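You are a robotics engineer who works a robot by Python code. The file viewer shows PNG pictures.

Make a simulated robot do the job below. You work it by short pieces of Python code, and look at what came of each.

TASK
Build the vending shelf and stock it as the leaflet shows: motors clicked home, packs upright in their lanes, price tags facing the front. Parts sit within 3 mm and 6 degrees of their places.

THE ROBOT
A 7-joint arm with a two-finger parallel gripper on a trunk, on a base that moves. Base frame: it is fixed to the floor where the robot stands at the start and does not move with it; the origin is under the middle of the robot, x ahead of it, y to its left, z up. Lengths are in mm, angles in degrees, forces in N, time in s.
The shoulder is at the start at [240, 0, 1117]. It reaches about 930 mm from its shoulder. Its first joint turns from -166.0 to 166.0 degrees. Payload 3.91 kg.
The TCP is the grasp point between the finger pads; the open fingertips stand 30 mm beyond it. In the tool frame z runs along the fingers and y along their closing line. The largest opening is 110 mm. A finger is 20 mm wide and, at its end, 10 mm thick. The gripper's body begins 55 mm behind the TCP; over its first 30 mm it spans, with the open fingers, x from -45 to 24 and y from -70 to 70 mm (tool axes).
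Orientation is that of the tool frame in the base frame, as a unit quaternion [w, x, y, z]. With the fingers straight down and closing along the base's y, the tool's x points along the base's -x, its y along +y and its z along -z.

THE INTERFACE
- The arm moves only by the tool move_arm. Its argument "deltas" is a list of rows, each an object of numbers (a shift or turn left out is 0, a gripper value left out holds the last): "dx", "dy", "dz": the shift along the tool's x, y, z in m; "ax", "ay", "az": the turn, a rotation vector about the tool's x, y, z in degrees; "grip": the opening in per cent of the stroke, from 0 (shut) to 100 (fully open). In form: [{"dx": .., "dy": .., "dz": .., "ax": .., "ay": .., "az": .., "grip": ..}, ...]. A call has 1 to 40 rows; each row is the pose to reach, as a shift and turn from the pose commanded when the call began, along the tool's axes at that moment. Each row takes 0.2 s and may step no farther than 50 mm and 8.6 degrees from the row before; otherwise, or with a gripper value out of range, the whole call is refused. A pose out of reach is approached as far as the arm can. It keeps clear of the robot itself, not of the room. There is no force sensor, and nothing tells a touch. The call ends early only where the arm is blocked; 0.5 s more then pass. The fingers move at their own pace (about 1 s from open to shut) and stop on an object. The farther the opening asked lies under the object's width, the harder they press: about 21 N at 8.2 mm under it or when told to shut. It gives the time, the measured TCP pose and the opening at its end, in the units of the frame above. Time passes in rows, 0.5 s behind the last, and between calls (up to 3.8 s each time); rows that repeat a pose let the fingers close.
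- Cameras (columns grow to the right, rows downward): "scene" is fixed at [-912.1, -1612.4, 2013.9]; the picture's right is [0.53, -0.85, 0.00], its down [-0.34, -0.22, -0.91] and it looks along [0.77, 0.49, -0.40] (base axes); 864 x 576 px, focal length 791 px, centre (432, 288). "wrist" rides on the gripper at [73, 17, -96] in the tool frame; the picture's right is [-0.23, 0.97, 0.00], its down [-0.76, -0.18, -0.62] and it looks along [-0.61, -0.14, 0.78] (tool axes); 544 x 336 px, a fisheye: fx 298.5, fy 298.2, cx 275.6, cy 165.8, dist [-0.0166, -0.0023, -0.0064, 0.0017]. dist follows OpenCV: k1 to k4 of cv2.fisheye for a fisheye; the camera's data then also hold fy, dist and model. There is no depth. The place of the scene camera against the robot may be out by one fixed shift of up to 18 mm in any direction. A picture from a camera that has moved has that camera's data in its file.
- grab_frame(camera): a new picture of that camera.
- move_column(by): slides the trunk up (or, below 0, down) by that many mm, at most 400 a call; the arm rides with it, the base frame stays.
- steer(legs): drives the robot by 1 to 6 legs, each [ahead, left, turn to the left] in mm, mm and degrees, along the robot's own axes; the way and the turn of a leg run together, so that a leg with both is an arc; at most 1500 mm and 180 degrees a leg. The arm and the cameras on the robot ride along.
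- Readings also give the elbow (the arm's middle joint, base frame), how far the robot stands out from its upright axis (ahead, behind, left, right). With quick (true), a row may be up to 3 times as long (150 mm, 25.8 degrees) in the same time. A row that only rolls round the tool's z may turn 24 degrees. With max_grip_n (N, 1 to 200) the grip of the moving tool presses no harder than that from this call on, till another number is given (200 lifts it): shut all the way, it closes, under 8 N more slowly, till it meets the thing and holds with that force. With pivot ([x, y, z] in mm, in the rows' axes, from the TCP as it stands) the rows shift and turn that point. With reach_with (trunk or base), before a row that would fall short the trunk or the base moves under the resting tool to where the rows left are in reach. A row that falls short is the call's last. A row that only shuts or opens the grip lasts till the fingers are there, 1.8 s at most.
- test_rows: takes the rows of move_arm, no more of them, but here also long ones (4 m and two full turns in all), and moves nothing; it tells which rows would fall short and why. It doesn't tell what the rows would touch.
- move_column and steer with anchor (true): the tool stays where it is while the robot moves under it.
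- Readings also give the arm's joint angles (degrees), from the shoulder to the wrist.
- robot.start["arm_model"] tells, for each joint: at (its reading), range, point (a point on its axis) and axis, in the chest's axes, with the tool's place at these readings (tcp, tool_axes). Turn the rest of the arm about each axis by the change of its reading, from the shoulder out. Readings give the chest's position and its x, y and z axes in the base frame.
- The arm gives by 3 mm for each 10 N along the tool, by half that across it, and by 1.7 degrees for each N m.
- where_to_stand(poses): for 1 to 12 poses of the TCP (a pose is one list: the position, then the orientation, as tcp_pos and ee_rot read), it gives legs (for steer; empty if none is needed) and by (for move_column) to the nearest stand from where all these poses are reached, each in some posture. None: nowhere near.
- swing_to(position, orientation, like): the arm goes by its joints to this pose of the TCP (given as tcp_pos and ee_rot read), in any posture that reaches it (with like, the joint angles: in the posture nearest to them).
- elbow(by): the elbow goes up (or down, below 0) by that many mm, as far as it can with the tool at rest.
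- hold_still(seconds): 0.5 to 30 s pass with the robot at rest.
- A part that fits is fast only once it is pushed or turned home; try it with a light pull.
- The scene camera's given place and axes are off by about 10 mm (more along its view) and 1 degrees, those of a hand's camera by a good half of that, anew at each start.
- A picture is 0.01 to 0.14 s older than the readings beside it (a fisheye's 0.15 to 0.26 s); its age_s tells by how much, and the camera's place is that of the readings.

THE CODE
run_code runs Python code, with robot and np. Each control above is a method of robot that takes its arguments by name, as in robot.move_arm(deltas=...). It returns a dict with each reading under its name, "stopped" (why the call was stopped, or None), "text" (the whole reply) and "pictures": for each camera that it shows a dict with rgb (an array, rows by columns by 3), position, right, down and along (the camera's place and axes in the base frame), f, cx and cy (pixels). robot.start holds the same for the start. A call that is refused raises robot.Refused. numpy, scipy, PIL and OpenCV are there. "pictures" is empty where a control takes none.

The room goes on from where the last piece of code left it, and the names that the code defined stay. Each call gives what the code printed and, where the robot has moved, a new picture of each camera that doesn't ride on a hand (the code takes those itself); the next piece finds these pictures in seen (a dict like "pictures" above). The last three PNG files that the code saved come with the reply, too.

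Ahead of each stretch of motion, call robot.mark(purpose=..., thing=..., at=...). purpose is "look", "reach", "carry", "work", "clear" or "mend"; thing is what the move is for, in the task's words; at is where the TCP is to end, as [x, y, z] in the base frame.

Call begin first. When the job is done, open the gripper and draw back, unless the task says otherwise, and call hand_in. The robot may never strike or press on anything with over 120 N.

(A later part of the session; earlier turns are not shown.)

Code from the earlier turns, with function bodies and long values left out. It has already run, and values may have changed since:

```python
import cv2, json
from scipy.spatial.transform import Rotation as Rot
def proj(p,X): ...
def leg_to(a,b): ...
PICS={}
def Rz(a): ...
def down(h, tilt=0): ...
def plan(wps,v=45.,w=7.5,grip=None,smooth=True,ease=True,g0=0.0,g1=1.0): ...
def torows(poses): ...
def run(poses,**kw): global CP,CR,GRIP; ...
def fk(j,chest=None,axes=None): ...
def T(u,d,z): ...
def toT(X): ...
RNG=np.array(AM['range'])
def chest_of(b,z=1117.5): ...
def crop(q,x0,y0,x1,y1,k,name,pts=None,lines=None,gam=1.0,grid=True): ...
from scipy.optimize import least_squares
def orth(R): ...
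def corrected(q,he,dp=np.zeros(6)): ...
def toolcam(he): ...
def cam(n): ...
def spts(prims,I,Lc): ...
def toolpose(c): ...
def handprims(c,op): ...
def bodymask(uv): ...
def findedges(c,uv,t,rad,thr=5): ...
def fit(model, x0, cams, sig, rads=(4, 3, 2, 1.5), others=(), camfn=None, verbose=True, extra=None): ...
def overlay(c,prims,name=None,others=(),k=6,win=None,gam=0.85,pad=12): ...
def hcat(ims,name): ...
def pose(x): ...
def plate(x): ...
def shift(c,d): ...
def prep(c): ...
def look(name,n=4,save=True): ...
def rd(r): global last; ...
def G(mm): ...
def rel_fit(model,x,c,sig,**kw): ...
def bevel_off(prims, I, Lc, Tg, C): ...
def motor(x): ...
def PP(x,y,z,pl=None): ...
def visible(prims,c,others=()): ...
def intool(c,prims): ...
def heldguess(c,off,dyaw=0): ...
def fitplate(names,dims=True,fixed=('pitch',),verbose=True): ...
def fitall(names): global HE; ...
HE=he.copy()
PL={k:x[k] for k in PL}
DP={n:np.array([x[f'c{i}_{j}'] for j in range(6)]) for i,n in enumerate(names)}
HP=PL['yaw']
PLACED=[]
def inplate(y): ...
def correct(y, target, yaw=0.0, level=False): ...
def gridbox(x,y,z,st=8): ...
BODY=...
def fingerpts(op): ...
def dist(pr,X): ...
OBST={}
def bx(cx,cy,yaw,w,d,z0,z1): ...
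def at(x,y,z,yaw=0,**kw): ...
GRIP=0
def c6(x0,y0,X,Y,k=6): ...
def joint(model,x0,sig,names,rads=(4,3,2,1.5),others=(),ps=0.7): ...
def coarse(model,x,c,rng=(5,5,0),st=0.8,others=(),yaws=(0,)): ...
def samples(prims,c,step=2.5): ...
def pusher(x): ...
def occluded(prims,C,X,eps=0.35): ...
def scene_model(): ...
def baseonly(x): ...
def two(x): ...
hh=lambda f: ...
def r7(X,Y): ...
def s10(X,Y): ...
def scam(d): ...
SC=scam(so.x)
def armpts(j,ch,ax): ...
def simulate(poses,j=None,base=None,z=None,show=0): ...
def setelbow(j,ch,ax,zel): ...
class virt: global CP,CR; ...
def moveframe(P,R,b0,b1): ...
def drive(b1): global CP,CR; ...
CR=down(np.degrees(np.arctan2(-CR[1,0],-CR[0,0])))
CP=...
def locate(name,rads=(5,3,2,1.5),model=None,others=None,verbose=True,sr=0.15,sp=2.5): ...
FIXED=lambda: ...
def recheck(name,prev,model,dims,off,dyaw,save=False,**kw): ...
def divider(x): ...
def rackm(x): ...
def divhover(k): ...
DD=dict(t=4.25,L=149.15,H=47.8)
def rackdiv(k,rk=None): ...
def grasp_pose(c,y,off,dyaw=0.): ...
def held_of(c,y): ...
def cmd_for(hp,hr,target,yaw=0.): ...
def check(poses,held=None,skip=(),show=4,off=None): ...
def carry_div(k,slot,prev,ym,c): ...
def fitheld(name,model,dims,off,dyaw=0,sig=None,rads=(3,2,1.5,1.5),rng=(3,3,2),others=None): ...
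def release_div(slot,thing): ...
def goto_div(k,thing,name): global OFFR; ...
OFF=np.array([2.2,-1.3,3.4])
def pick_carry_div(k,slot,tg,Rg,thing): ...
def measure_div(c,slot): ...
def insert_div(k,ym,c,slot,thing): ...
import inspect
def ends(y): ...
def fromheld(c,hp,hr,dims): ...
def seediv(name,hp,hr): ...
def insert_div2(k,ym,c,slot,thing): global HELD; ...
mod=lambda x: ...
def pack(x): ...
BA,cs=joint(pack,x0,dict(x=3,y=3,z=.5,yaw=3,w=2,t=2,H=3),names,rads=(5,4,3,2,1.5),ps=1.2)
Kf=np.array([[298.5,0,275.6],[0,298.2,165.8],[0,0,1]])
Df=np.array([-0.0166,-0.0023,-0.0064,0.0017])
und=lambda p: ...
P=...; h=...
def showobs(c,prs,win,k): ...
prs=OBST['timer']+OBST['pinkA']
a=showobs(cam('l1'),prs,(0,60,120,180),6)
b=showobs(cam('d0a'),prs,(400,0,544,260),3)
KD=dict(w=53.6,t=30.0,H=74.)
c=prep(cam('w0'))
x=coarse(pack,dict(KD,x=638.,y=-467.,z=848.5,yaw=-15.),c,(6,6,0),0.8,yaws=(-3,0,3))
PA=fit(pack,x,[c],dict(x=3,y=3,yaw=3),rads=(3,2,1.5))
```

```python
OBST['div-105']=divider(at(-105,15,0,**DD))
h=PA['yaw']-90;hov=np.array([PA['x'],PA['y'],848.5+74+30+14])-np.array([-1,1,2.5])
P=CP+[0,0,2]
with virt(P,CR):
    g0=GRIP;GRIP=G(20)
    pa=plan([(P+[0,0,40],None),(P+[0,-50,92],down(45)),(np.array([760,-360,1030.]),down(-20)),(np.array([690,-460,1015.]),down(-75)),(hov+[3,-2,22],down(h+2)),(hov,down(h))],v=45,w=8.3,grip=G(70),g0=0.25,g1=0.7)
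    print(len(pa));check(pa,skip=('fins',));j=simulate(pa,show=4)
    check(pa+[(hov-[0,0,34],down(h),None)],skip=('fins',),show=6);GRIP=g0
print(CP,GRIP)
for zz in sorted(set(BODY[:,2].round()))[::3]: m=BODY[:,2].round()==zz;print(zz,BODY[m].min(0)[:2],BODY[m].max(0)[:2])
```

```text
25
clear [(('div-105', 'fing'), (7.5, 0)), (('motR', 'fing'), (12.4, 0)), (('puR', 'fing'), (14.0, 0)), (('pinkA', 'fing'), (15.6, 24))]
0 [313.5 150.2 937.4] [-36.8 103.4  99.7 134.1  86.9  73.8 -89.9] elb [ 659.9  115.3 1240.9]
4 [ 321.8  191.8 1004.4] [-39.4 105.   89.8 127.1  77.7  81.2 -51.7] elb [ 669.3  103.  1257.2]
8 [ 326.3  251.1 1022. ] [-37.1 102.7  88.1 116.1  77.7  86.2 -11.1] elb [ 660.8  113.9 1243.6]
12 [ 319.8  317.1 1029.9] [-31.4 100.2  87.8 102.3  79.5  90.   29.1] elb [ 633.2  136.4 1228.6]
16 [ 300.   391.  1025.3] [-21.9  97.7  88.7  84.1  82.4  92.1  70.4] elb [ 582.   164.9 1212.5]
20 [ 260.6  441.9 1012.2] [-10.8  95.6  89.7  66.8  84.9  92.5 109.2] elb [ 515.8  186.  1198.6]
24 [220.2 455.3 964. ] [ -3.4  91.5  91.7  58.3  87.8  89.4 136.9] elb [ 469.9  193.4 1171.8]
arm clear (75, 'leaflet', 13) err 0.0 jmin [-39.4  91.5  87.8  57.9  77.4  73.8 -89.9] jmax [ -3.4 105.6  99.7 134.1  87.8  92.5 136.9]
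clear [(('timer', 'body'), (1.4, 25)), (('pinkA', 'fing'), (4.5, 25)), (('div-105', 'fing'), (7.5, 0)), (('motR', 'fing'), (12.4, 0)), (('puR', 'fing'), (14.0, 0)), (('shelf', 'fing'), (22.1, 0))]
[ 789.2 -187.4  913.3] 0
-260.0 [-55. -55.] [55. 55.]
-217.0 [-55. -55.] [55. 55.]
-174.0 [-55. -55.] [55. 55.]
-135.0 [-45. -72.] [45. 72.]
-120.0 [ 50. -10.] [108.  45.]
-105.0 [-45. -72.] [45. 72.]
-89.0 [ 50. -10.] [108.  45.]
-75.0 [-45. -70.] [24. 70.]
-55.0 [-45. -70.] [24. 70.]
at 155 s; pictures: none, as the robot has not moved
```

```python
tc=toolcam(HE)
def rayd(c,uv):
    p=cv2.fisheye.undistortPoints(np.array(uv,float)[None,None],Kf,Df)[0,0];return c['right']*p[0]+c['down']*p[1]+c['along']
for uv in [(887,317),(945,310),(962,330),(970,370),(976,406),(1012,410),(1035,520),(1085,690),(743,347),(693,355),(677,375),(668,420),(660,462),(615,485),(548,742)]:
    d=rayd(tc,(np.array(uv)+.5)/3-.5)
    print(uv,[(tc['position']+d*(X-tc['position'][0])/d[0]).round(1).tolist() for X in(10,8)])
crop(PICS['d1a'],170,85,380,260,7,'c1',gam=0.7)
```

```text
(887, 317) [[10.0, 11.3, 28.2], [8.0, 11.2, 32.1]]
(945, 310) [[10.0, 19.6, 27.1], [8.0, 19.7, 30.9]]
(962, 330) [[10.0, 21.3, 20.5], [8.0, 21.4, 24.1]]
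(970, 370) [[10.0, 21.0, 10.0], [8.0, 21.1, 13.2]]
(976, 406) [[10.0, 20.6, 1.8], [8.0, 20.8, 4.8]]
(1012, 410) [[10.0, 24.6, -0.3], [8.0, 24.9, 2.6]]
(1035, 520) [[10.0, 23.8, -19.7], [8.0, 24.0, -17.5]]
(1085, 690) [[10.0, 24.4, -41.3], [8.0, 24.7, -39.8]]
(743, 347) [[10.0, -10.0, 27.9], [8.0, -10.9, 31.8]]
(693, 355) [[10.0, -17.8, 28.8], [8.0, -18.9, 32.7]]
(677, 375) [[10.0, -19.5, 23.7], [8.0, -20.8, 27.4]]
(668, 420) [[10.0, -19.1, 12.0], [8.0, -20.3, 15.3]]
(660, 462) [[10.0, -18.6, 2.5], [8.0, -19.8, 5.5]]
(615, 485) [[10.0, -24.2, -0.6], [8.0, -25.6, 2.3]]
(548, 742) [[10.0, -23.8, -39.3], [8.0, -25.2, -37.7]]
at 155 s; pictures: c1.png
```

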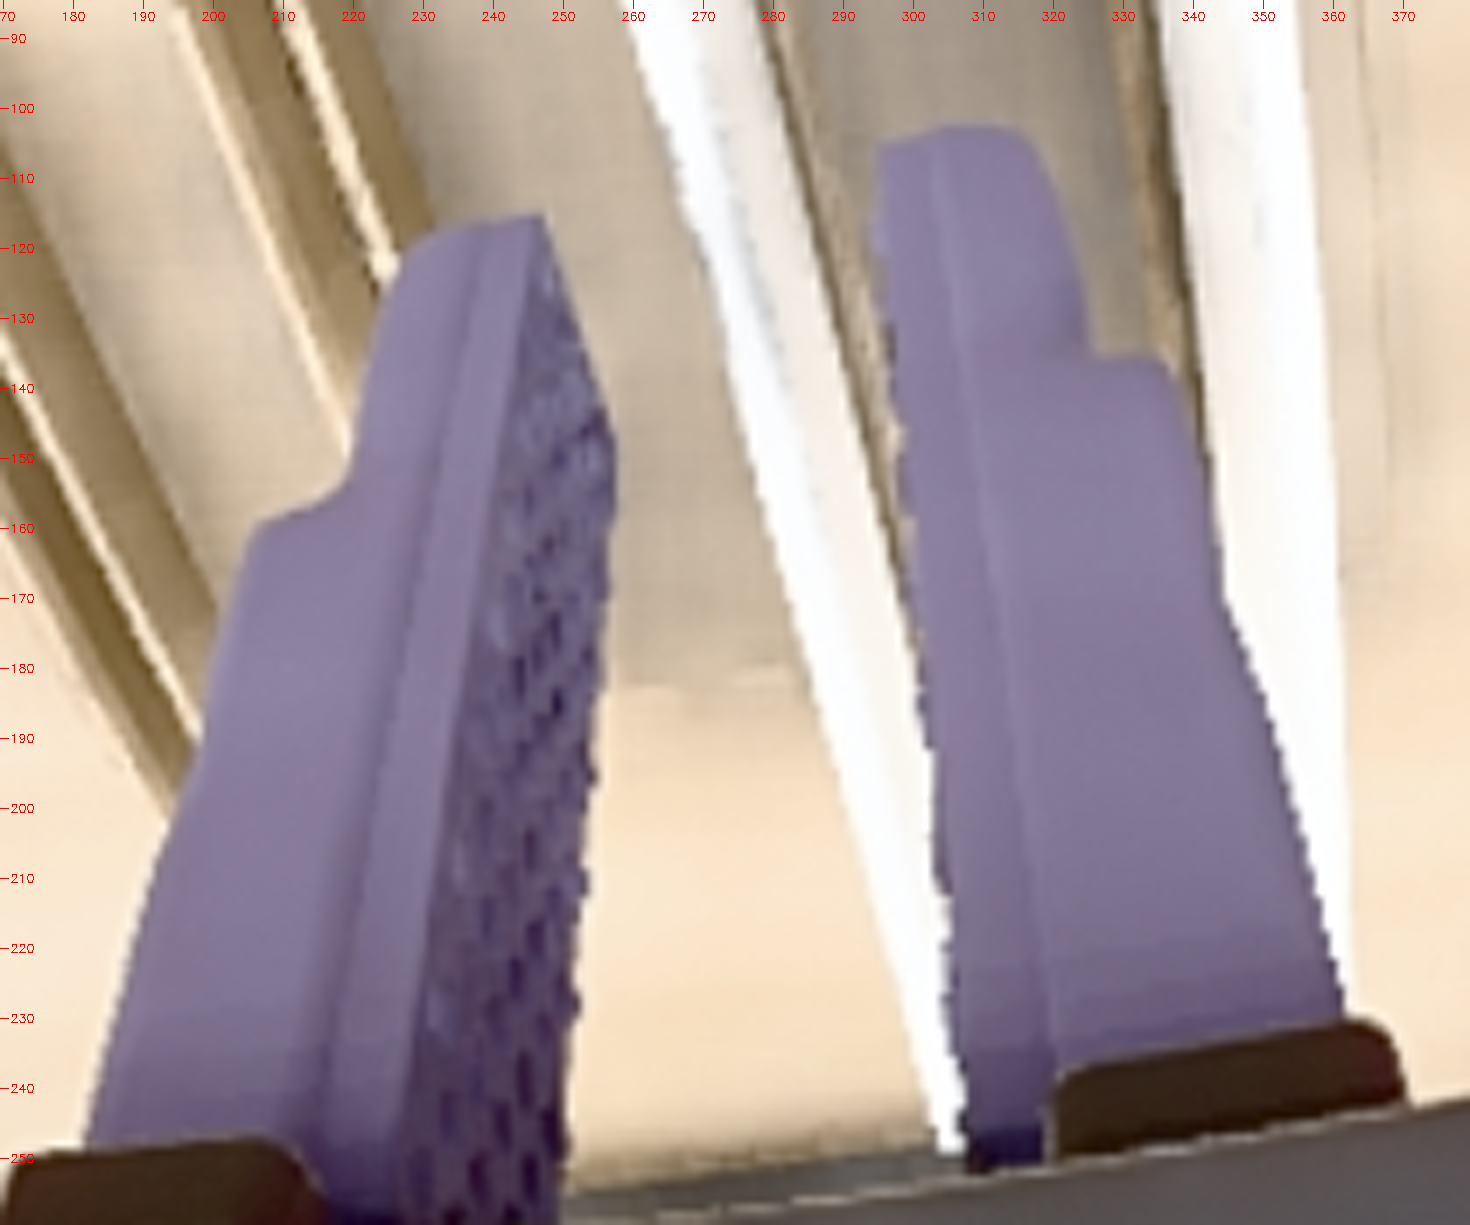

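```python
TL=-8
def gp(y,h,up=0.):
    R=down(h,TL);o,_=pose(y);return o+[0,0,64+up]-R@np.array([0,0,20.]),R
h=PA['yaw']-90;hov,Rh=gp(PA,h,34);hov=hov-np.array([-1,1,2.5])
P=CP+[0,0,2]
def mk(P): return plan([(P+[0,0,40],None),(P+[0,-50,92],down(45)),(np.array([755,-360,1030.]),down(-20,-3)),(np.array([680,-462,1015.]),down(-75,-6)),(hov+[2,-2,22],down(h+2,TL)),(hov,Rh)],v=45,w=8.3,grip=G(70),g0=0.25,g1=0.7)
with virt(P,CR):
    g0=GRIP;GRIP=G(20);pa=mk(P)
    d=check(pa+[(hov-[0,0,34],Rh,None)],skip=('fins',),show=6);j=simulate(pa+[(hov-[0,0,34],Rh,None)]);GRIP=g0
    print(check(pa+[(hov-[0,0,34],Rh,None)],skip=('fins','div-105','pinkA','motR','puR'),show=3))
if d>3:
    release_div(-105,'fourth divider')
    robot.mark(purpose='reach',thing='pink pack (back row)',at=(hov-[0,0,34]).round().tolist())
    pa=mk(CP.copy());r=run(pa);c=look('kPa')
```

```text
clear [(('pinkA', 'fing'), (4.5, 25)), (('div-105', 'fing'), (7.5, 0)), (('motR', 'fing'), (12.4, 0)), (('puR', 'fing'), (14.0, 0)), (('timer', 'body'), (17.1, 25)), (('shelf', 'fing'), (22.1, 0))]
arm clear (68, 'leaflet', 13) err 0.0 jmin [-39.4  88.   86.9  43.6  77.6  73.8 -89.9] jmax [  3.2 105.6  99.7 134.1  86.8  97.9 144.7]
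clear [(('timer', 'body'), (17.1, 25)), (('shelf', 'fing'), (21.5, 0)), (('timer', 'fing'), (31.3, 25))]
17.1
t 156.2 stop None tcp [789.3, -184.2, 916.3] op 20.1 j [-36.2, 101.9, 102.9, 134.4, 90.3, 72.3, -90.6] elb [1135.1, -224.8, 1231.0] base [1006.6, 335.9, -95.5] chz 1163.5
rows 1 err [0.1 3.2 1. ] [-0.06, 0.25, -0.61]
t 161.7 stop None tcp [635.6, -467.5, 965.6] op 70.0 j [2.8, 90.9, 91.0, 45.1, 83.7, 96.6, 144.1] elb [897.1, -253.8, 1169.9] base [1006.6, 336.0, -95.5] chz 1163.6
rows 25 err [-1.7  3.6  1.8] [0.28, -0.02, -0.42]
kPa noise 4.9 camtool-cmd [-1.15, 2.0, 2.01] [0.22, -0.0, -0.46]
at 162 s; pictures: scene, w.png
```

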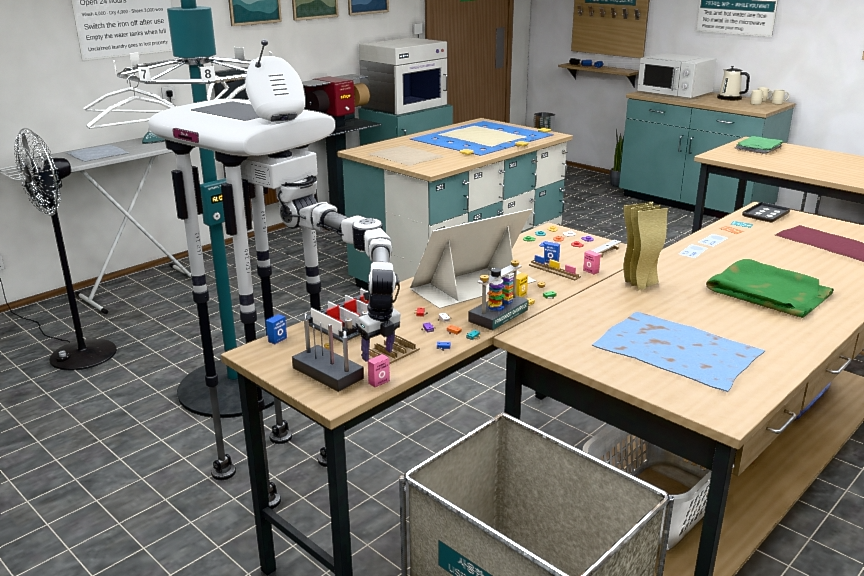

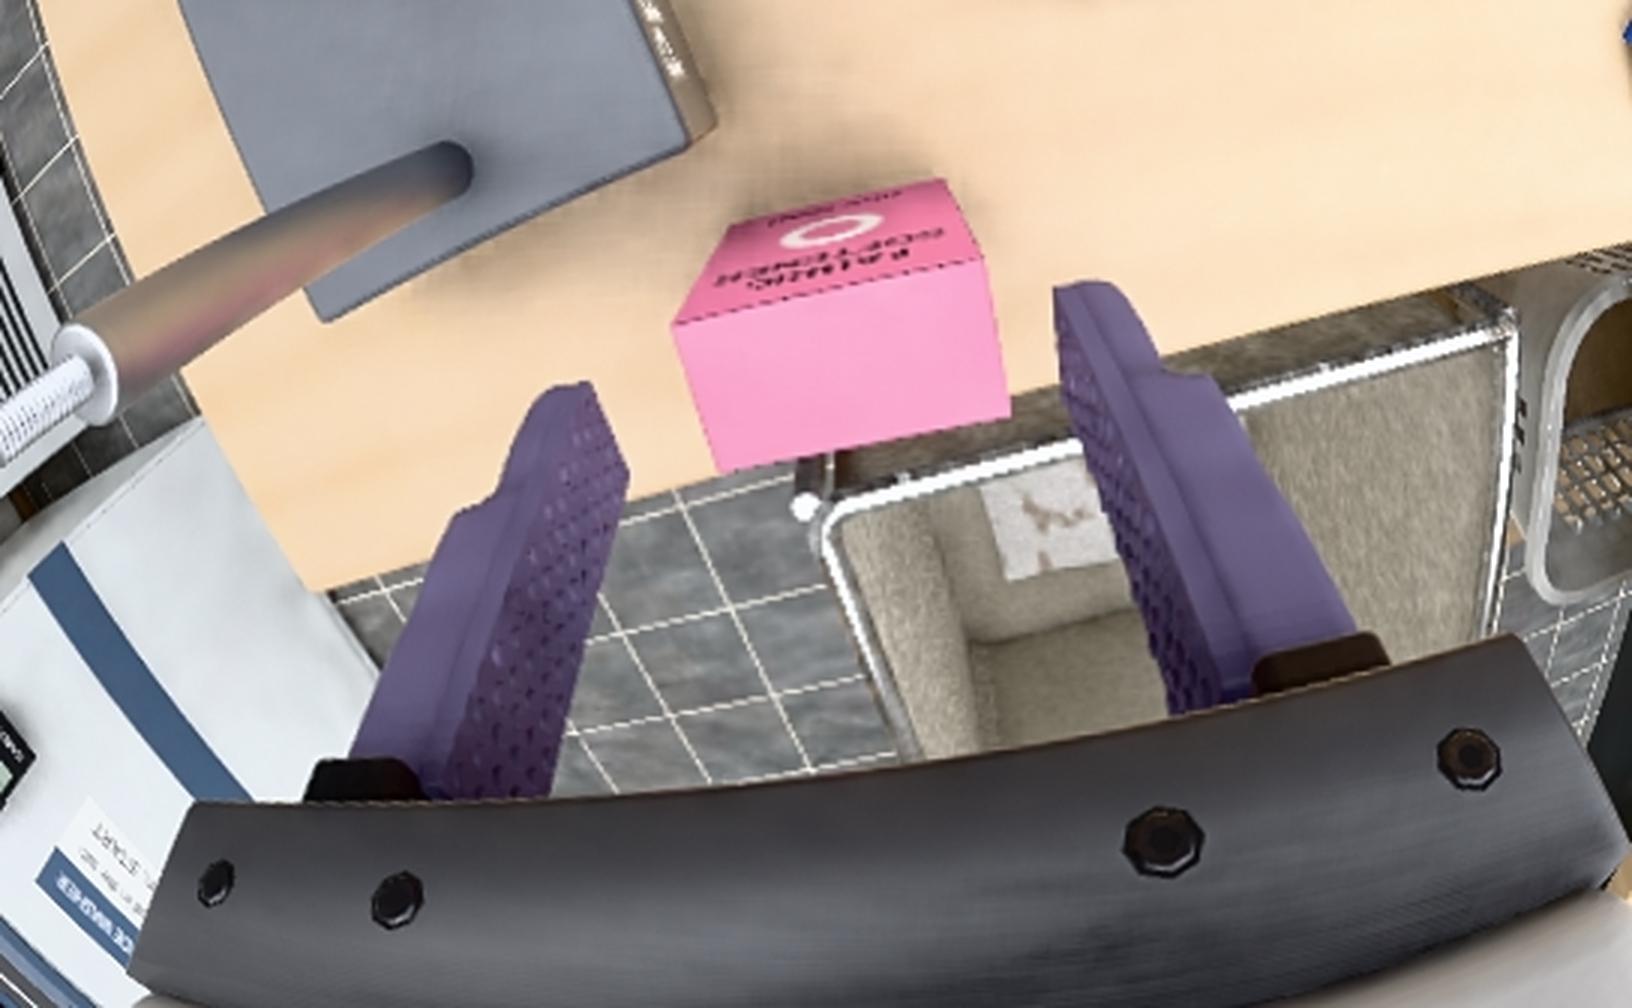

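```python
x=coarse(pack,PA,c,(6,6,3),0.7,yaws=(-3,-1.5,0,1.5,3))
y=rel_fit(pack,x,c,dict(x=2,y=2,z=2,yaw=2),rads=(3,2,1.5))
y1=rel_fit(pack,y,c,dict(x=2,y=2,z=1,yaw=2,w=1,t=1,H=1),rads=(2,1.5))
def grasp_pack(c,y,h):
    P,R=toolpose(c);Pn,Rn=gp(y,h);E=R@CR.T;return CP+(Pn-P),E.T@Rn
tg,Rg=grasp_pack(c,y,y['yaw']-90);print(tg-CP,Rot.from_matrix(Rg@CR.T).as_rotvec(degrees=True))
L=[proj(c,np.linspace([585,-397,889],[585,-397,1018],10))]
overlay(c,pack(y),'c1',k=7);print(L[0].round().tolist())
```

```text
n 192 mad px 0.12 inl 0.95 x=637.17(0.04) y=-470.64(0.05) z=846.72(0.18) yaw=-17.00(0.12)
 in tool frame [-18.17, 1.53, 117.7]
n 218 mad px 0.13 inl 0.97 x=637.30(0.16) y=-470.15(0.24) z=846.55(0.91) yaw=-16.96(0.11) w=53.69(0.26) t=28.87(0.16) H=73.97(0.42)
 in tool frame [-17.69, 1.5, 117.94]
[  0.2  -4.2 -35.3] [-0.2  0.   0.8]
[[148.0, 51.0], [137.0, 55.0], [126.0, 61.0], [112.0, 67.0], [97.0, 75.0], [79.0, 84.0], [58.0, 96.0], [34.0, 110.0], [8.0, 129.0], [-22.0, 151.0]]
at 162 s; pictures: c1.png
```

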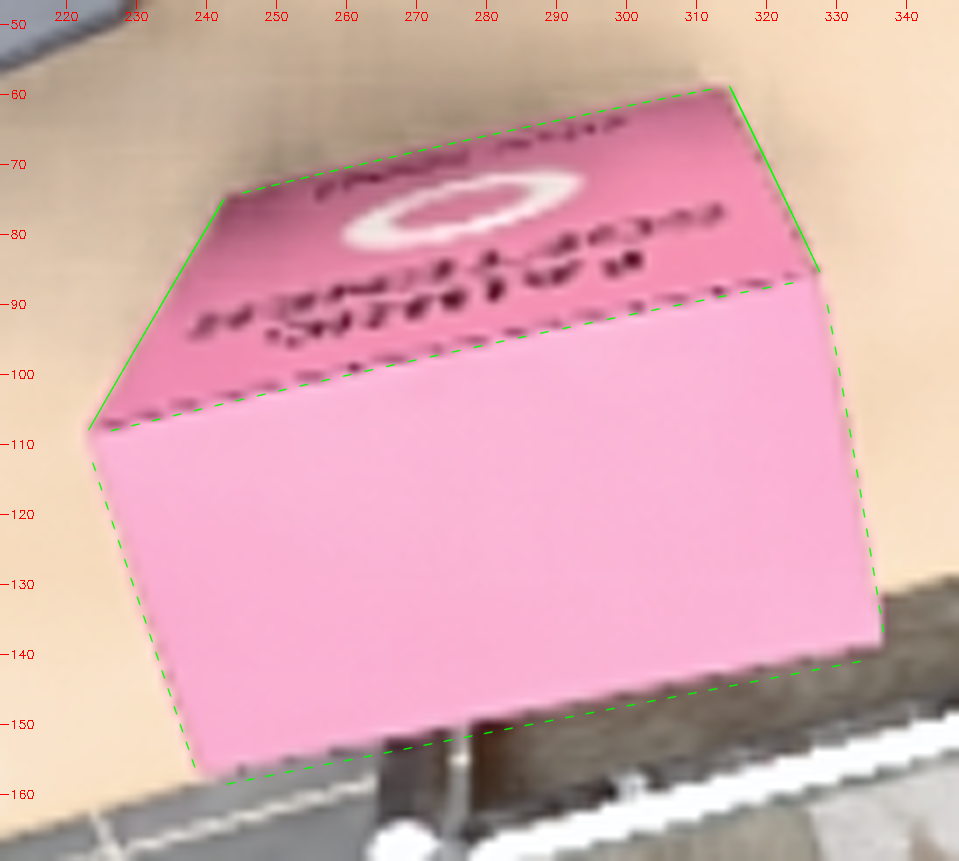

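```python
KD=dict(w=53.6,t=29.3,H=74.)
y=rel_fit(pack,dict(y,**KD),c,dict(x=2,y=2,z=2,yaw=2),rads=(2,1.5))
tg,Rg=grasp_pack(c,y,y['yaw']-90)
HKP=down(0,TL).T@np.array([0,0,-64.])+[0,0,20];HKR=down(-90,TL).T   # nominal pack pose in the tool
def fitpack(name,hp,hr,rng=(2.5,2.5,2),sig=None,others=None,show=True):
    q=dict(PICS[name]);q['held']=None;c=prep(corrected(q,HE,DP.get(name,np.zeros(6))))
    oth=(plate(PL)[1:]+sum(PLACED,[])) if others is None else others
    x=fromheld(c,hp,hr,KD)
    if rng: x=coarse(pack,x,c,rng,0.5,others=oth)
    y=rel_fit(pack,x,c,sig or dict(x=2,y=2,z=1.5,yaw=1,rx=1,ry=.5),rads=(3,2,1.5,1.5),others=oth)
    PICS[name]['held']=intool(c,pack(y));p,e=inplate(y);print(' in plate',p.round(2).tolist(),e.round(2).tolist());return c,y
r=run(plan([(tg,Rg)],v=18,grip=G(64))+[(tg,Rg,G(43))]);look('kPb',save=False)
c,y=fitpack('kPb',HKP,HKR);print(HKP);overlay(c,pack(y),'c1',k=5)
```

```text
n 218 mad px 0.2 inl 0.95 x=637.20(0.04) y=-470.37(0.05) z=845.99(0.15) yaw=-17.09(0.12)
 in tool frame [-18.01, 1.49, 118.46]
t 163.6 stop None tcp [635.9, -472.7, 928.4] op 52.8 j [2.9, 88.2, 92.3, 44.4, 85.1, 93.2, 143.8] elb [893.7, -254.7, 1150.2] base [1006.6, 336.0, -95.5] chz 1163.6
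rows 5 err [-1.6  2.3  0.6] [-0.13, 0.16, -0.16]
kPb noise 5.6 camtool-cmd [0.19, 4.06, 0.63] [-0.17, 0.1, -0.22]
n 239 mad px 0.14 inl 0.94 x=638.71(0.07) y=-467.88(0.05) z=846.93(0.09) yaw=-16.73(0.08) rx=0.31(0.04) ry=-0.21(0.08)
 in tool frame [-7.54, 0.03, 81.2]
 in plate [-196.3, -328.28, -14.16] [-4.68, -0.21, 0.31]
[-8.9  0.  83.4]
at 164 s; pictures: scene, c1.png
```

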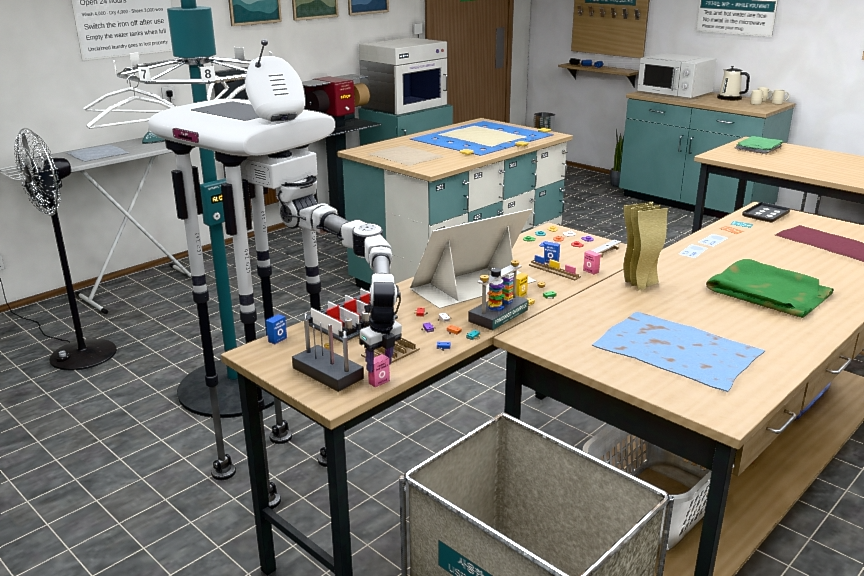

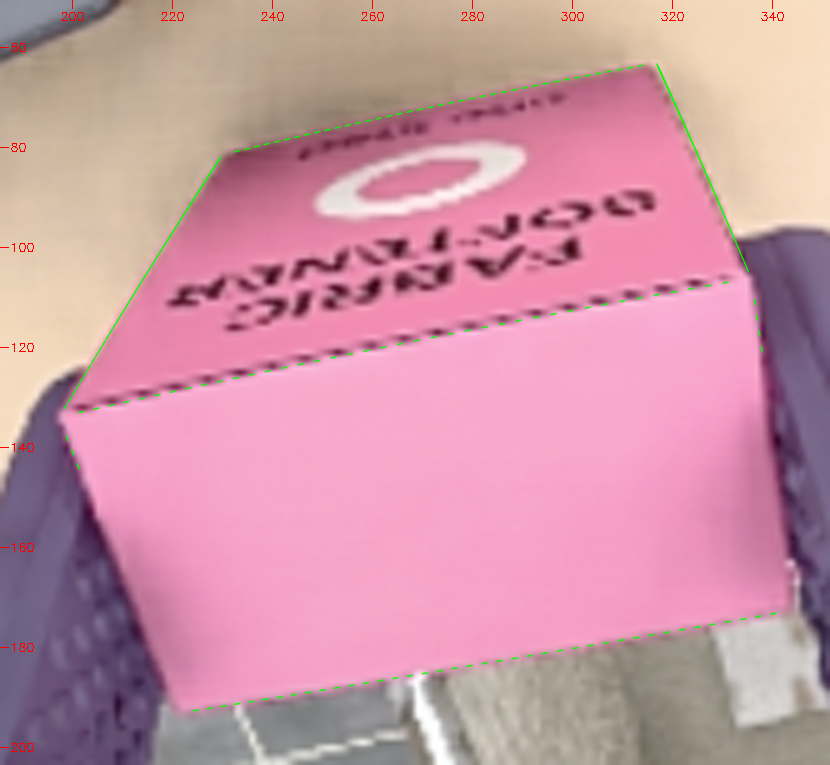

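```python
OBST.pop('pinkA',None);hpP,hrP=held_of(c,y)
def stand(u,d,hd): return np.r_[T(u,d,0)[:2]-240*Rz(hd)[:2,0],hd]
def solve(b,P,R,ez=0,zc=1165):
    ch,ax=chest_of(b,zc);sh=ch+100*ax[:,0];dv=P-sh;a=np.degrees(np.arctan2(dv[1],dv[0]));hh=np.degrees(np.arctan2(-R[1,0],-R[0,0]))
    j0=np.array([(a-b[2]+45+180)%360-180,92,92,85,85,88,(178+a-40-hh+180)%360-180])
    def f(j):
        p,r,pts=fk(j,ch,ax);return np.r_[p-P,200*Rot.from_matrix(r@R.T).as_rotvec(),0.3*(pts[3][2]-zc-ez)]
    s=least_squares(f,np.clip(j0,RNG[:,0]+1,RNG[:,1]-1),bounds=(RNG[:,0],RNG[:,1]));X,rad=armpts(s.x,ch,ax);best=(999,'')
    for n,prs in OBST.items():
        for q in prs:
            if q[1][2]+np.abs(q[3][2])@q[2]<990: continue
            best=min(best,(round(float(min(dist(q,X[k:k+1])-rad[k] for k in range(len(X))))),n))
    return s.x.round(),round(float(np.linalg.norm(s.fun[:6])),1),best,toT(X[8]).round()
TG={'blueA':((682.5,-52.2,930),-93,TL),'Yback':(PP(-70,41,82),-102,TL),'Bfront':(PP(70,74,82),-102,TL),'Btag':(PP(70,100,50),-102,TL),'Ytag':(PP(-70,100,50),-102,TL),
 'yelF':((1676,-316,930),90,TL),'yelF-':((1676,-316,930),-90,TL),'yelB':((1381,-548,930),73,0),'yelB-':((1381,-548,930),-107,TL),'blueB':((1716,-519,930),-18,0),'pinkB':((1708,-675,930),-10,0),'tagP':((1642,-620,897),168,0)}
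for u,d in((800,-210),(980,-180)):
    b=stand(u,d,-96);print('stand',u,d,b)
    for k,(P,h,t) in TG.items(): print(' ',k,*solve(b,np.array(P,float),down(h,t),-10))
```

```text
stand 800 -210 [1361.8  309.7  -96. ]
  blueA [44. 89. 94. 54. 81. 85. 80.] 0.0 (140, 'timer') [ 547.   48. 1155.]
  Yback [14. 89. 91. 91. 84. 88. 81.] 0.0 (5, 'leaflet') [ 713.  141. 1155.]
  Bfront [ -8.  89.  92. 119.  84.  87.  75.] 0.0 (28, 'leaflet') [ 848.  148. 1155.]
  Btag [ -7.  89.  98. 122.  87.  81.  72.] 0.0 (25, 'leaflet') [ 840.  149. 1155.]
  Ytag [15. 89. 97. 98. 84. 81. 73.] 0.0 (6, 'leaflet') [ 703.  138. 1155.]
  yelF [150. -25. 147. 113. 164. 115.  47.] 93.7 (107, 'leaflet') [920. -72. 853.]
  yelF- [-93.  89.  93.  95.  90.  95. 172.] 0.0 (128, 'leaflet') [1162. -226. 1155.]
  yelB [-46.  89.  93.  73.  90.  87. -15.] 0.0 (-23, 'leaflet') [1061.   40. 1155.]
  yelB- [-41.  89.  93.  64.  88.  94. 168.] 0.0 (-29, 'leaflet') [1037.   64. 1155.]
  blueB [-58.  89.  94.  39.  88.  87. 121.] 0.0 (106, 'leaflet') [1107.  -18. 1155.]
  pinkB [-38.  88.  97.  11.  85.  71. 121.] 77.8 (23, 'leaflet') [1022.   76. 1148.]
  tagP [-34.  91. 147.  14.  34.  74. -58.] 24.4 (-7, 'leaflet') [1012.   82. 1142.]
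stand 980 -180 [1532.6  245.2  -96. ]
  blueA [72. 87. 89. 11. 85. 73. 93.] 76.1 (200, 'timer') [ 635.  -73. 1148.]
  Yback [48. 88. 90. 44. 83. 89. 94.] 0.0 (76, 'leaflet') [ 709.   59. 1155.]
  Bfront [21. 89. 91. 91. 84. 87. 74.] 0.0 (21, 'leaflet') [ 847.  156. 1155.]
  Btag [23. 89. 96. 93. 84. 81. 71.] 0.0 (22, 'leaflet') [ 840.  153. 1155.]
  Ytag [48. 89. 98. 54. 78. 82. 85.] 0.0 (73, 'leaflet') [ 712.   62. 1155.]
  yelF [-103.   89.   95.  135.  100.   81.  -38.] 0.0 (167, 'leaflet') [1333. -262. 1155.]
  yelF- [-95.  89.  95. 126.  89.  93. 143.] 0.0 (128, 'leaflet') [1341. -207. 1155.]
  yelB [-37.  89.  93.  87.  91.  87. -40.] 0.0 (-26, 'leaflet') [1195.  111. 1155.]
  yelB- [-33.  89.  93.  80.  86.  93. 144.] 0.0 (-25, 'leaflet') [1174.  125. 1155.]
  blueB [-72.  89.  93.  88.  91.  87.  85.] 0.0 (115, 'leaflet') [1323.  -65. 1155.]
  pinkB [-39.  89.  95.  33.  87.  86. 100.] 0.0 (83, 'vase') [1205.  104. 1155.]
  tagP [-51.  89.  99.  65.  87.  81. -99.] 0.0 (77, 'leaflet') [1259.   51. 1155.]
at 164 s; pictures: none, as the robot has not moved
```

```python
j=np.array(last['joint angles']);ch,ax=np.array(last['chest position']),np.array(last['chest axes']).T
p,R,pts=fk(j,ch,ax); print(np.round(pts),p,last['elbow'])
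X,rad=armpts(j,ch,ax);L=[]
a=np.linspace(0,6.3,30)
for k in(8,13,17): L.append(proj(SC,X[k]+rad[k]*(np.outer(np.cos(a),SC['right'])+np.outer(np.sin(a),SC['down']))))
L.append(proj(SC,X));L.append(proj(SC,np.array([(1158,-320,1115),(1536,-503,1115.)])))
crop(seen['scene'],270,170,450,390,5,'c1',lines=L)
```

```text
[[ 983.   97. 1264.]
 [ 983.   97. 1164.]
 [ 967.   -9. 1160.]
 [ 895. -253. 1151.]
 [ 824. -351. 1145.]
 [ 629. -498. 1133.]
 [ 631. -489. 1064.]] [ 636.3 -472.   929.7] [893.7, -254.7, 1150.2]
at 164 s; pictures: c1.png
```

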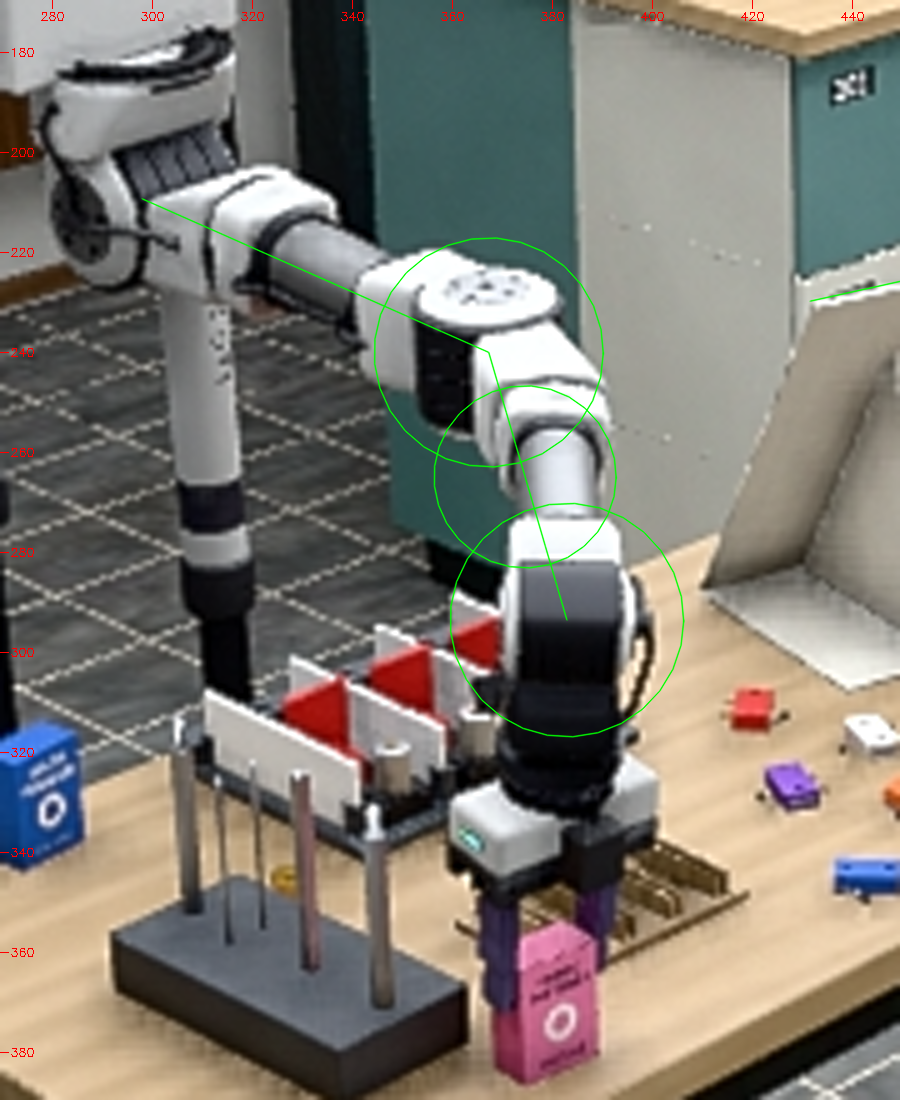

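```python
N1=stand(800,-245,-95.5)
for k in('blueA','Yback','Bfront'): P,h,t=TG[k];print(' ',k,*solve(N1,np.array(P,float),down(h,t),-10))
up=CP+[14,-3,112];pa=plan([(CP+[0,0,30],None),(up,None)],v=40);d=check(pa,PICS['kPb']['held']);j=simulate(pa)
def simdrive(j,P,R,b0,b1,held=None):
    best=(999,);hb=999
    for f in np.linspace(0,1,12):
        b=np.array(b0)+(np.array(b1)-b0)*f;ch,ax=chest_of(b,last['chest position'][2]);X,rad=armpts(j,ch,ax)
        for n,prs in OBST.items():
            for q in prs: best=min(best,(round(float(min(dist(q,X[k:k+1])-rad[k] for k in range(len(X))))),n,round(f,1)))
    print('drive arm clear',best)
    ps=[moveframe(P,R,np.array(b0),np.array(b0)+(np.array(b1)-b0)*f)+(None,) for f in np.linspace(0.05,1,12)]
    with virt(P,R): return min(best[0],check(ps,held))
d2=simdrive(j,up,CR,last['robot x, y, heading'],N1,PICS['kPb']['held']);print(leg_to(np.array(last['robot x, y, heading']),N1))
if d>10 and d2>20:
    robot.mark(purpose='carry',thing='pink pack (back row)',at=PP(0,41.4,82).round().tolist())
    r=run(pa);r=drive(N1);c=look('kPc')
```

```text
blueA [45. 89. 94. 47. 80. 86. 86.] 0.0 (140, 'timer') [ 543.    9. 1155.]
  Yback [14. 89. 91. 86. 83. 88. 87.] 0.0 (35, 'leaflet') [ 713.  106. 1155.]
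  Bfront [ -8.  89.  92. 114.  84.  88.  81.] 0.0 (56, 'leaflet') [ 853.  113. 1155.]
clear [(('timer', 'body'), (22.6, 0)), (('timer', 'held'), (29.5, 1)), (('timer', 'fing'), (38.2, 0)), (('fins', 'held'), (47.6, 0))]
arm clear (108, 'timer', 0) err 0.0 jmin [  2.1  89.5  89.5  43.1  81.2  94.8 144.2] jmax [  3.3  96.9  91.9  43.3  84.5 101.8 144.9]
drive arm clear (43, 'leaflet', np.float64(0.7))
clear [(('example', 'fing'), (57.0, 11)), (('timer', 'fing'), (66.0, 0)), (('example', 'held'), (69.2, 11)), (('example', 'body'), (71.4, 11))]
[-42.704512321120774, 357.5309359923324, 0.0]
t 165.0 stop None tcp [649.5, -475.0, 1039.7] op 52.8 j [1.9, 96.8, 88.9, 44.0, 81.6, 101.8, 144.4] elb [901.3, -252.5, 1206.1] base [1006.6, 336.0, -95.5] chz 1163.6
rows 4 err [-2.   3.  -0.1] [-0.13, 0.16, -0.16]
t 168.4 stop None tcp [999.7, -466.2, 1040.1] op 52.8 j [1.9, 96.7, 88.9, 44.0, 81.6, 101.8, 144.4] elb [1253.5, -246.5, 1204.7] base [1367.8, 343.7, -96.1] chz 1164.8
pred-read [ 4.5 -0.4 -0.3] [0.21, -0.14, 0.3]
kPc noise 3.1 camtool-cmd [-4.14, -0.5, -0.17] [-0.17, 0.12, -0.31]
at 168 s; pictures: scene, w.png
```

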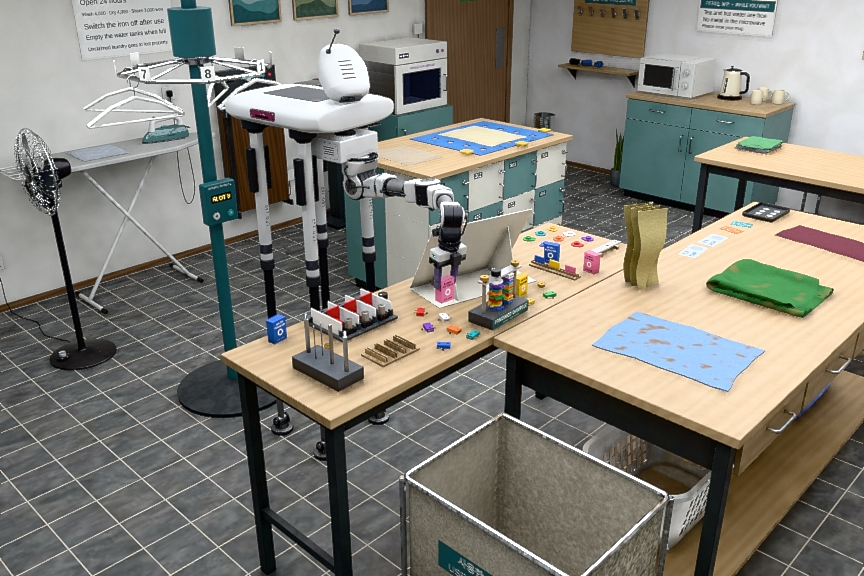

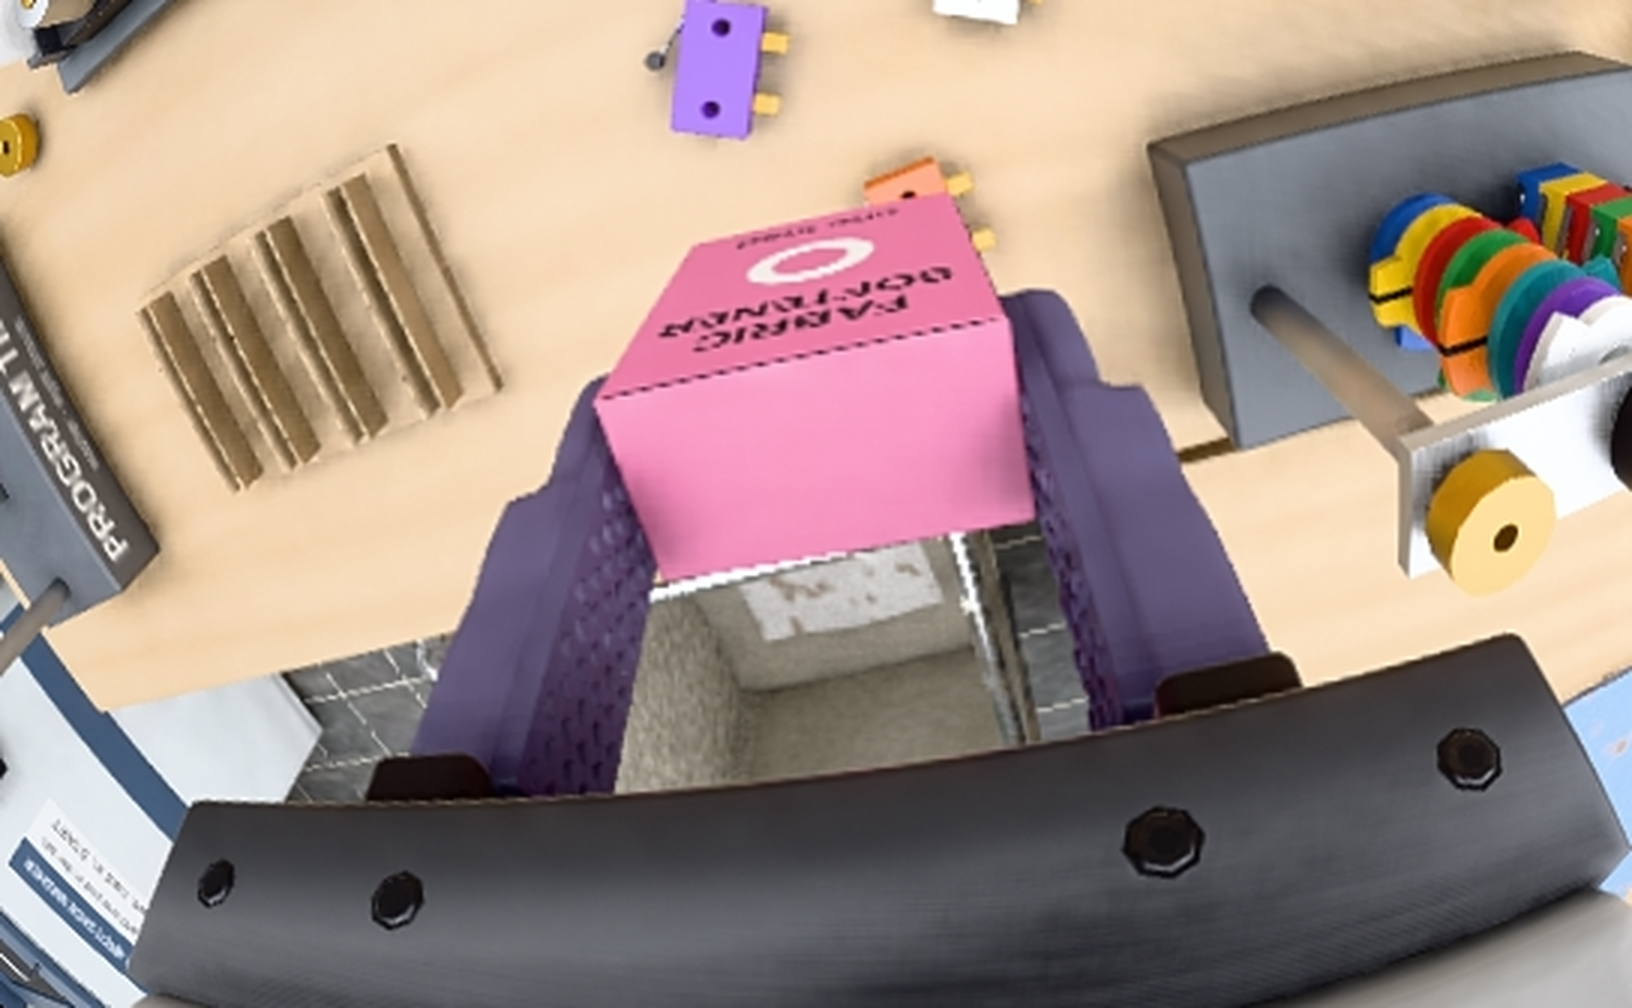

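```python
CP=CP+[-1.5,-1.5,0]
def cmd_full(hp,hr,target,yaw=0.,off=None):
    R=Rz(HP+yaw)@hr.T;return PP(*target)-R@hp-(OFF if off is None else off),Rz(0.4)@R
tg,Rg=cmd_full(hpP,hrP,(0,45,70));print(tg,Rg.round(2),np.degrees(np.arctan2(-Rg[1,0],-Rg[0,0])))
P=CP.copy()
pa=plan([(P+(tg-P)*[.8,.8,0]+[0,0,-8],Rg),(tg,Rg)],v=44);d=check(pa,PICS['kPb']['held']);simulate(pa)
def see_pack(name,prev,hp,hr,win=(0,0,544,270),loc=True,rng=(1.5,1.5,1.5)):
    look(name,save=False);PICS[name]['held']=PICS[prev]['held'];locate2(name)
    c,y=fitpack(name,hp,hr,rng=rng);c2=dict(c,held=None)
    overlay(c2,SHELF()+pack(y),'c1',k=3,win=win);return c,y
SHELF=lambda:plate(PL)+sum(PLACED,[])
def locate2(name,rng=(7,7,4)):
    base=prep(dict(PICS[name]));c0=prep(corrected(base,HE));pr=SHELF()
    def moved(x): return [(k,cc+np.array([x['x'],x['y'],x['z']]),h,R,u) for k,cc,h,R,u in pr]
    x=coarse(moved,dict(x=-2.,y=1.,z=-1.5,yaw=0),c0,rng,0.9)
    x0={f'c{j}':0. for j in range(6)};x0.update(c0=-x['x'],c1=-x['y'],c2=-x['z']);sig={f'c{j}':(2.5 if j<3 else 0.25) for j in range(6)}
    cf=lambda x,i:corrected(base,HE,np.array([x[f'c{j}'] for j in range(6)]))
    x=fit(lambda x:pr,x0,[base],sig,rads=(3,2,1.5,1.5),camfn=cf)
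    DP[name]=np.array([x[f'c{j}'] for j in range(6)]);c=cf(x,0);P,R=toolpose(c)
    print(' tool-cmd',(P-base['CP']).round(2).tolist(),np.degrees(Rot.from_matrix(R@base['CR'].T).as_rotvec()).round(2).tolist());return c
if d>6:
    r=run(pa);c,y=see_pack('kPd','kPb',hpP,hrP)
```

```text
[ 906.1 -145.3 1009.2] [[ 0.2  1.   0. ]
 [ 1.  -0.2  0.1]
 [ 0.1 -0.  -1. ]] -101.78699542619746
clear [(('puM', 'held'), (10.1, 8)), (('puL', 'held'), (18.8, 8)), (('puR', 'held'), (21.4, 8)), (('div35', 'held'), (23.0, 8))]
arm clear (49, 'leaflet', 0) err 0.0 jmin [-5.8 94.  84.9 51.6 76.9 91.8 83.6] jmax [  1.7  96.5  88.2  99.8  80.9 101.3 138.9]
t 170.7 stop None tcp [904.3, -143.6, 1006.5] op 52.8 j [1.8, 95.2, 87.5, 99.7, 77.4, 90.4, 84.0] elb [1254.7, -247.3, 1195.6] base [1368.1, 343.8, -96.1] chz 1163.9
rows 9 err [-1.8  1.7 -2.7] [-0.01, 0.33, -0.33]
kPd noise 6.3 camtool-cmd [0.05, 1.5, -2.94] [0.06, 0.23, -0.36]
n 1239 mad px 0.26 inl 0.81 c0=2.55(0.20) c1=0.53(0.19) c2=0.78(0.09) c3=-0.30(0.05) c4=0.17(0.04) c5=0.05(0.02)
 tool-cmd [2.38, 1.52, -1.79] [-0.24, 0.4, -0.31]
n 240 mad px 0.19 inl 0.88 x=907.91(0.07) y=-141.23(0.05) z=926.03(0.09) yaw=-12.06(0.08) rx=-0.32(0.04) ry=0.67(0.08)
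 in tool frame [-7.49, -0.3, 81.06]
 in plate [-1.23, 47.37, 64.94] [-0.01, 0.67, -0.32]
at 171 s; pictures: scene, c1.png
```

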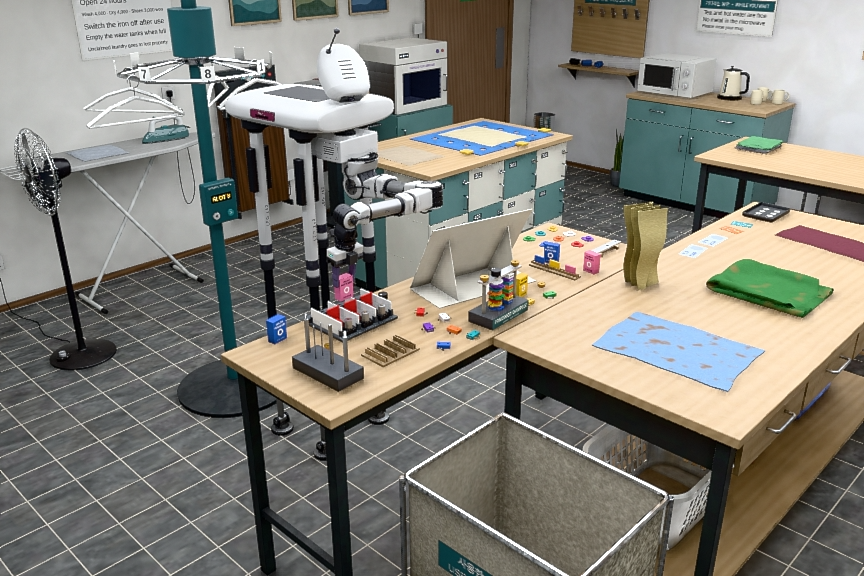

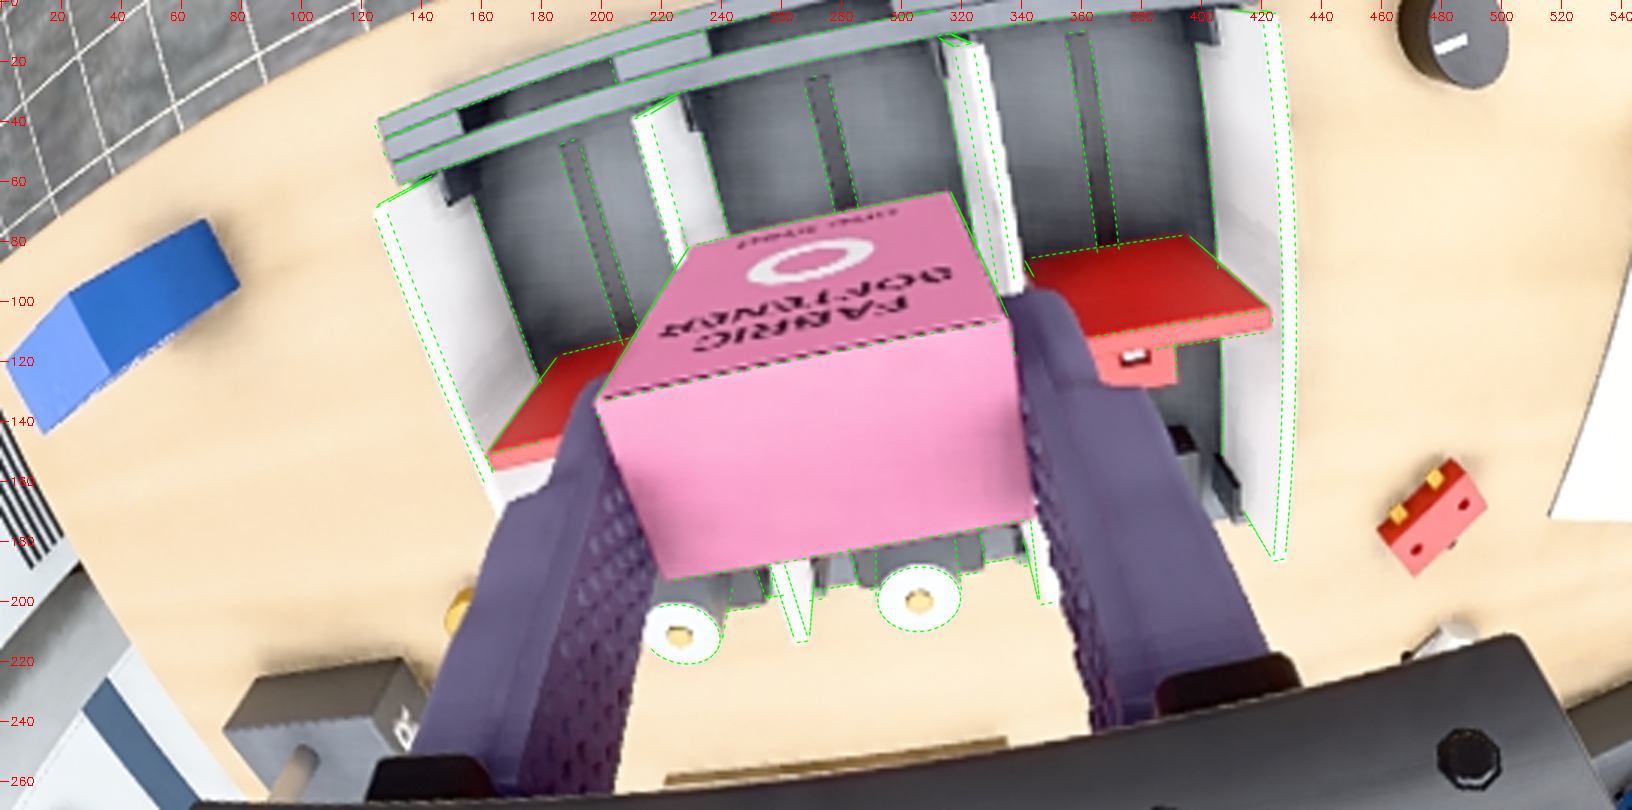

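```python
hpP,hrP=held_of(c,y)
P1,R1=correct(y,(0,44.5,48),level=True);P2,_=correct(y,(0,42.0,6),level=True)
r=run(plan([(P1,R1),(P2,R1)],v=20));c,y=see_pack('kPe','kPd',hpP,hrP)
```

```text
t 172.0 stop None tcp [903.2, -150.4, 950.0] op 52.8 j [2.3, 91.2, 92.6, 98.8, 82.0, 86.8, 85.1] elb [1251.1, -248.9, 1170.7] base [1368.1, 343.8, -96.1] chz 1163.9
rows 4 err [-1.9  0.7 -0.2] [-0.24, 0.39, -0.21]
kPe noise 5.0 camtool-cmd [-1.36, 0.82, -1.18] [-0.33, 0.47, -0.31]
n 1563 mad px 0.33 inl 0.74 c0=2.34(0.10) c1=1.55(0.09) c2=-0.44(0.05) c3=-0.24(0.03) c4=-0.00(0.03) c5=0.02(0.01)
 tool-cmd [1.01, 1.97, -1.4] [-0.58, 0.46, -0.28]
n 237 mad px 0.18 inl 0.95 x=906.48(0.07) y=-146.94(0.06) z=867.35(0.10) yaw=-11.88(0.09) rx=-0.40(0.05) ry=-0.24(0.07)
 in tool frame [-7.66, -0.29, 81.12]
 in plate [-1.43, 41.5, 6.26] [0.17, -0.24, -0.4]
at 172 s; pictures: scene, c1.png
```

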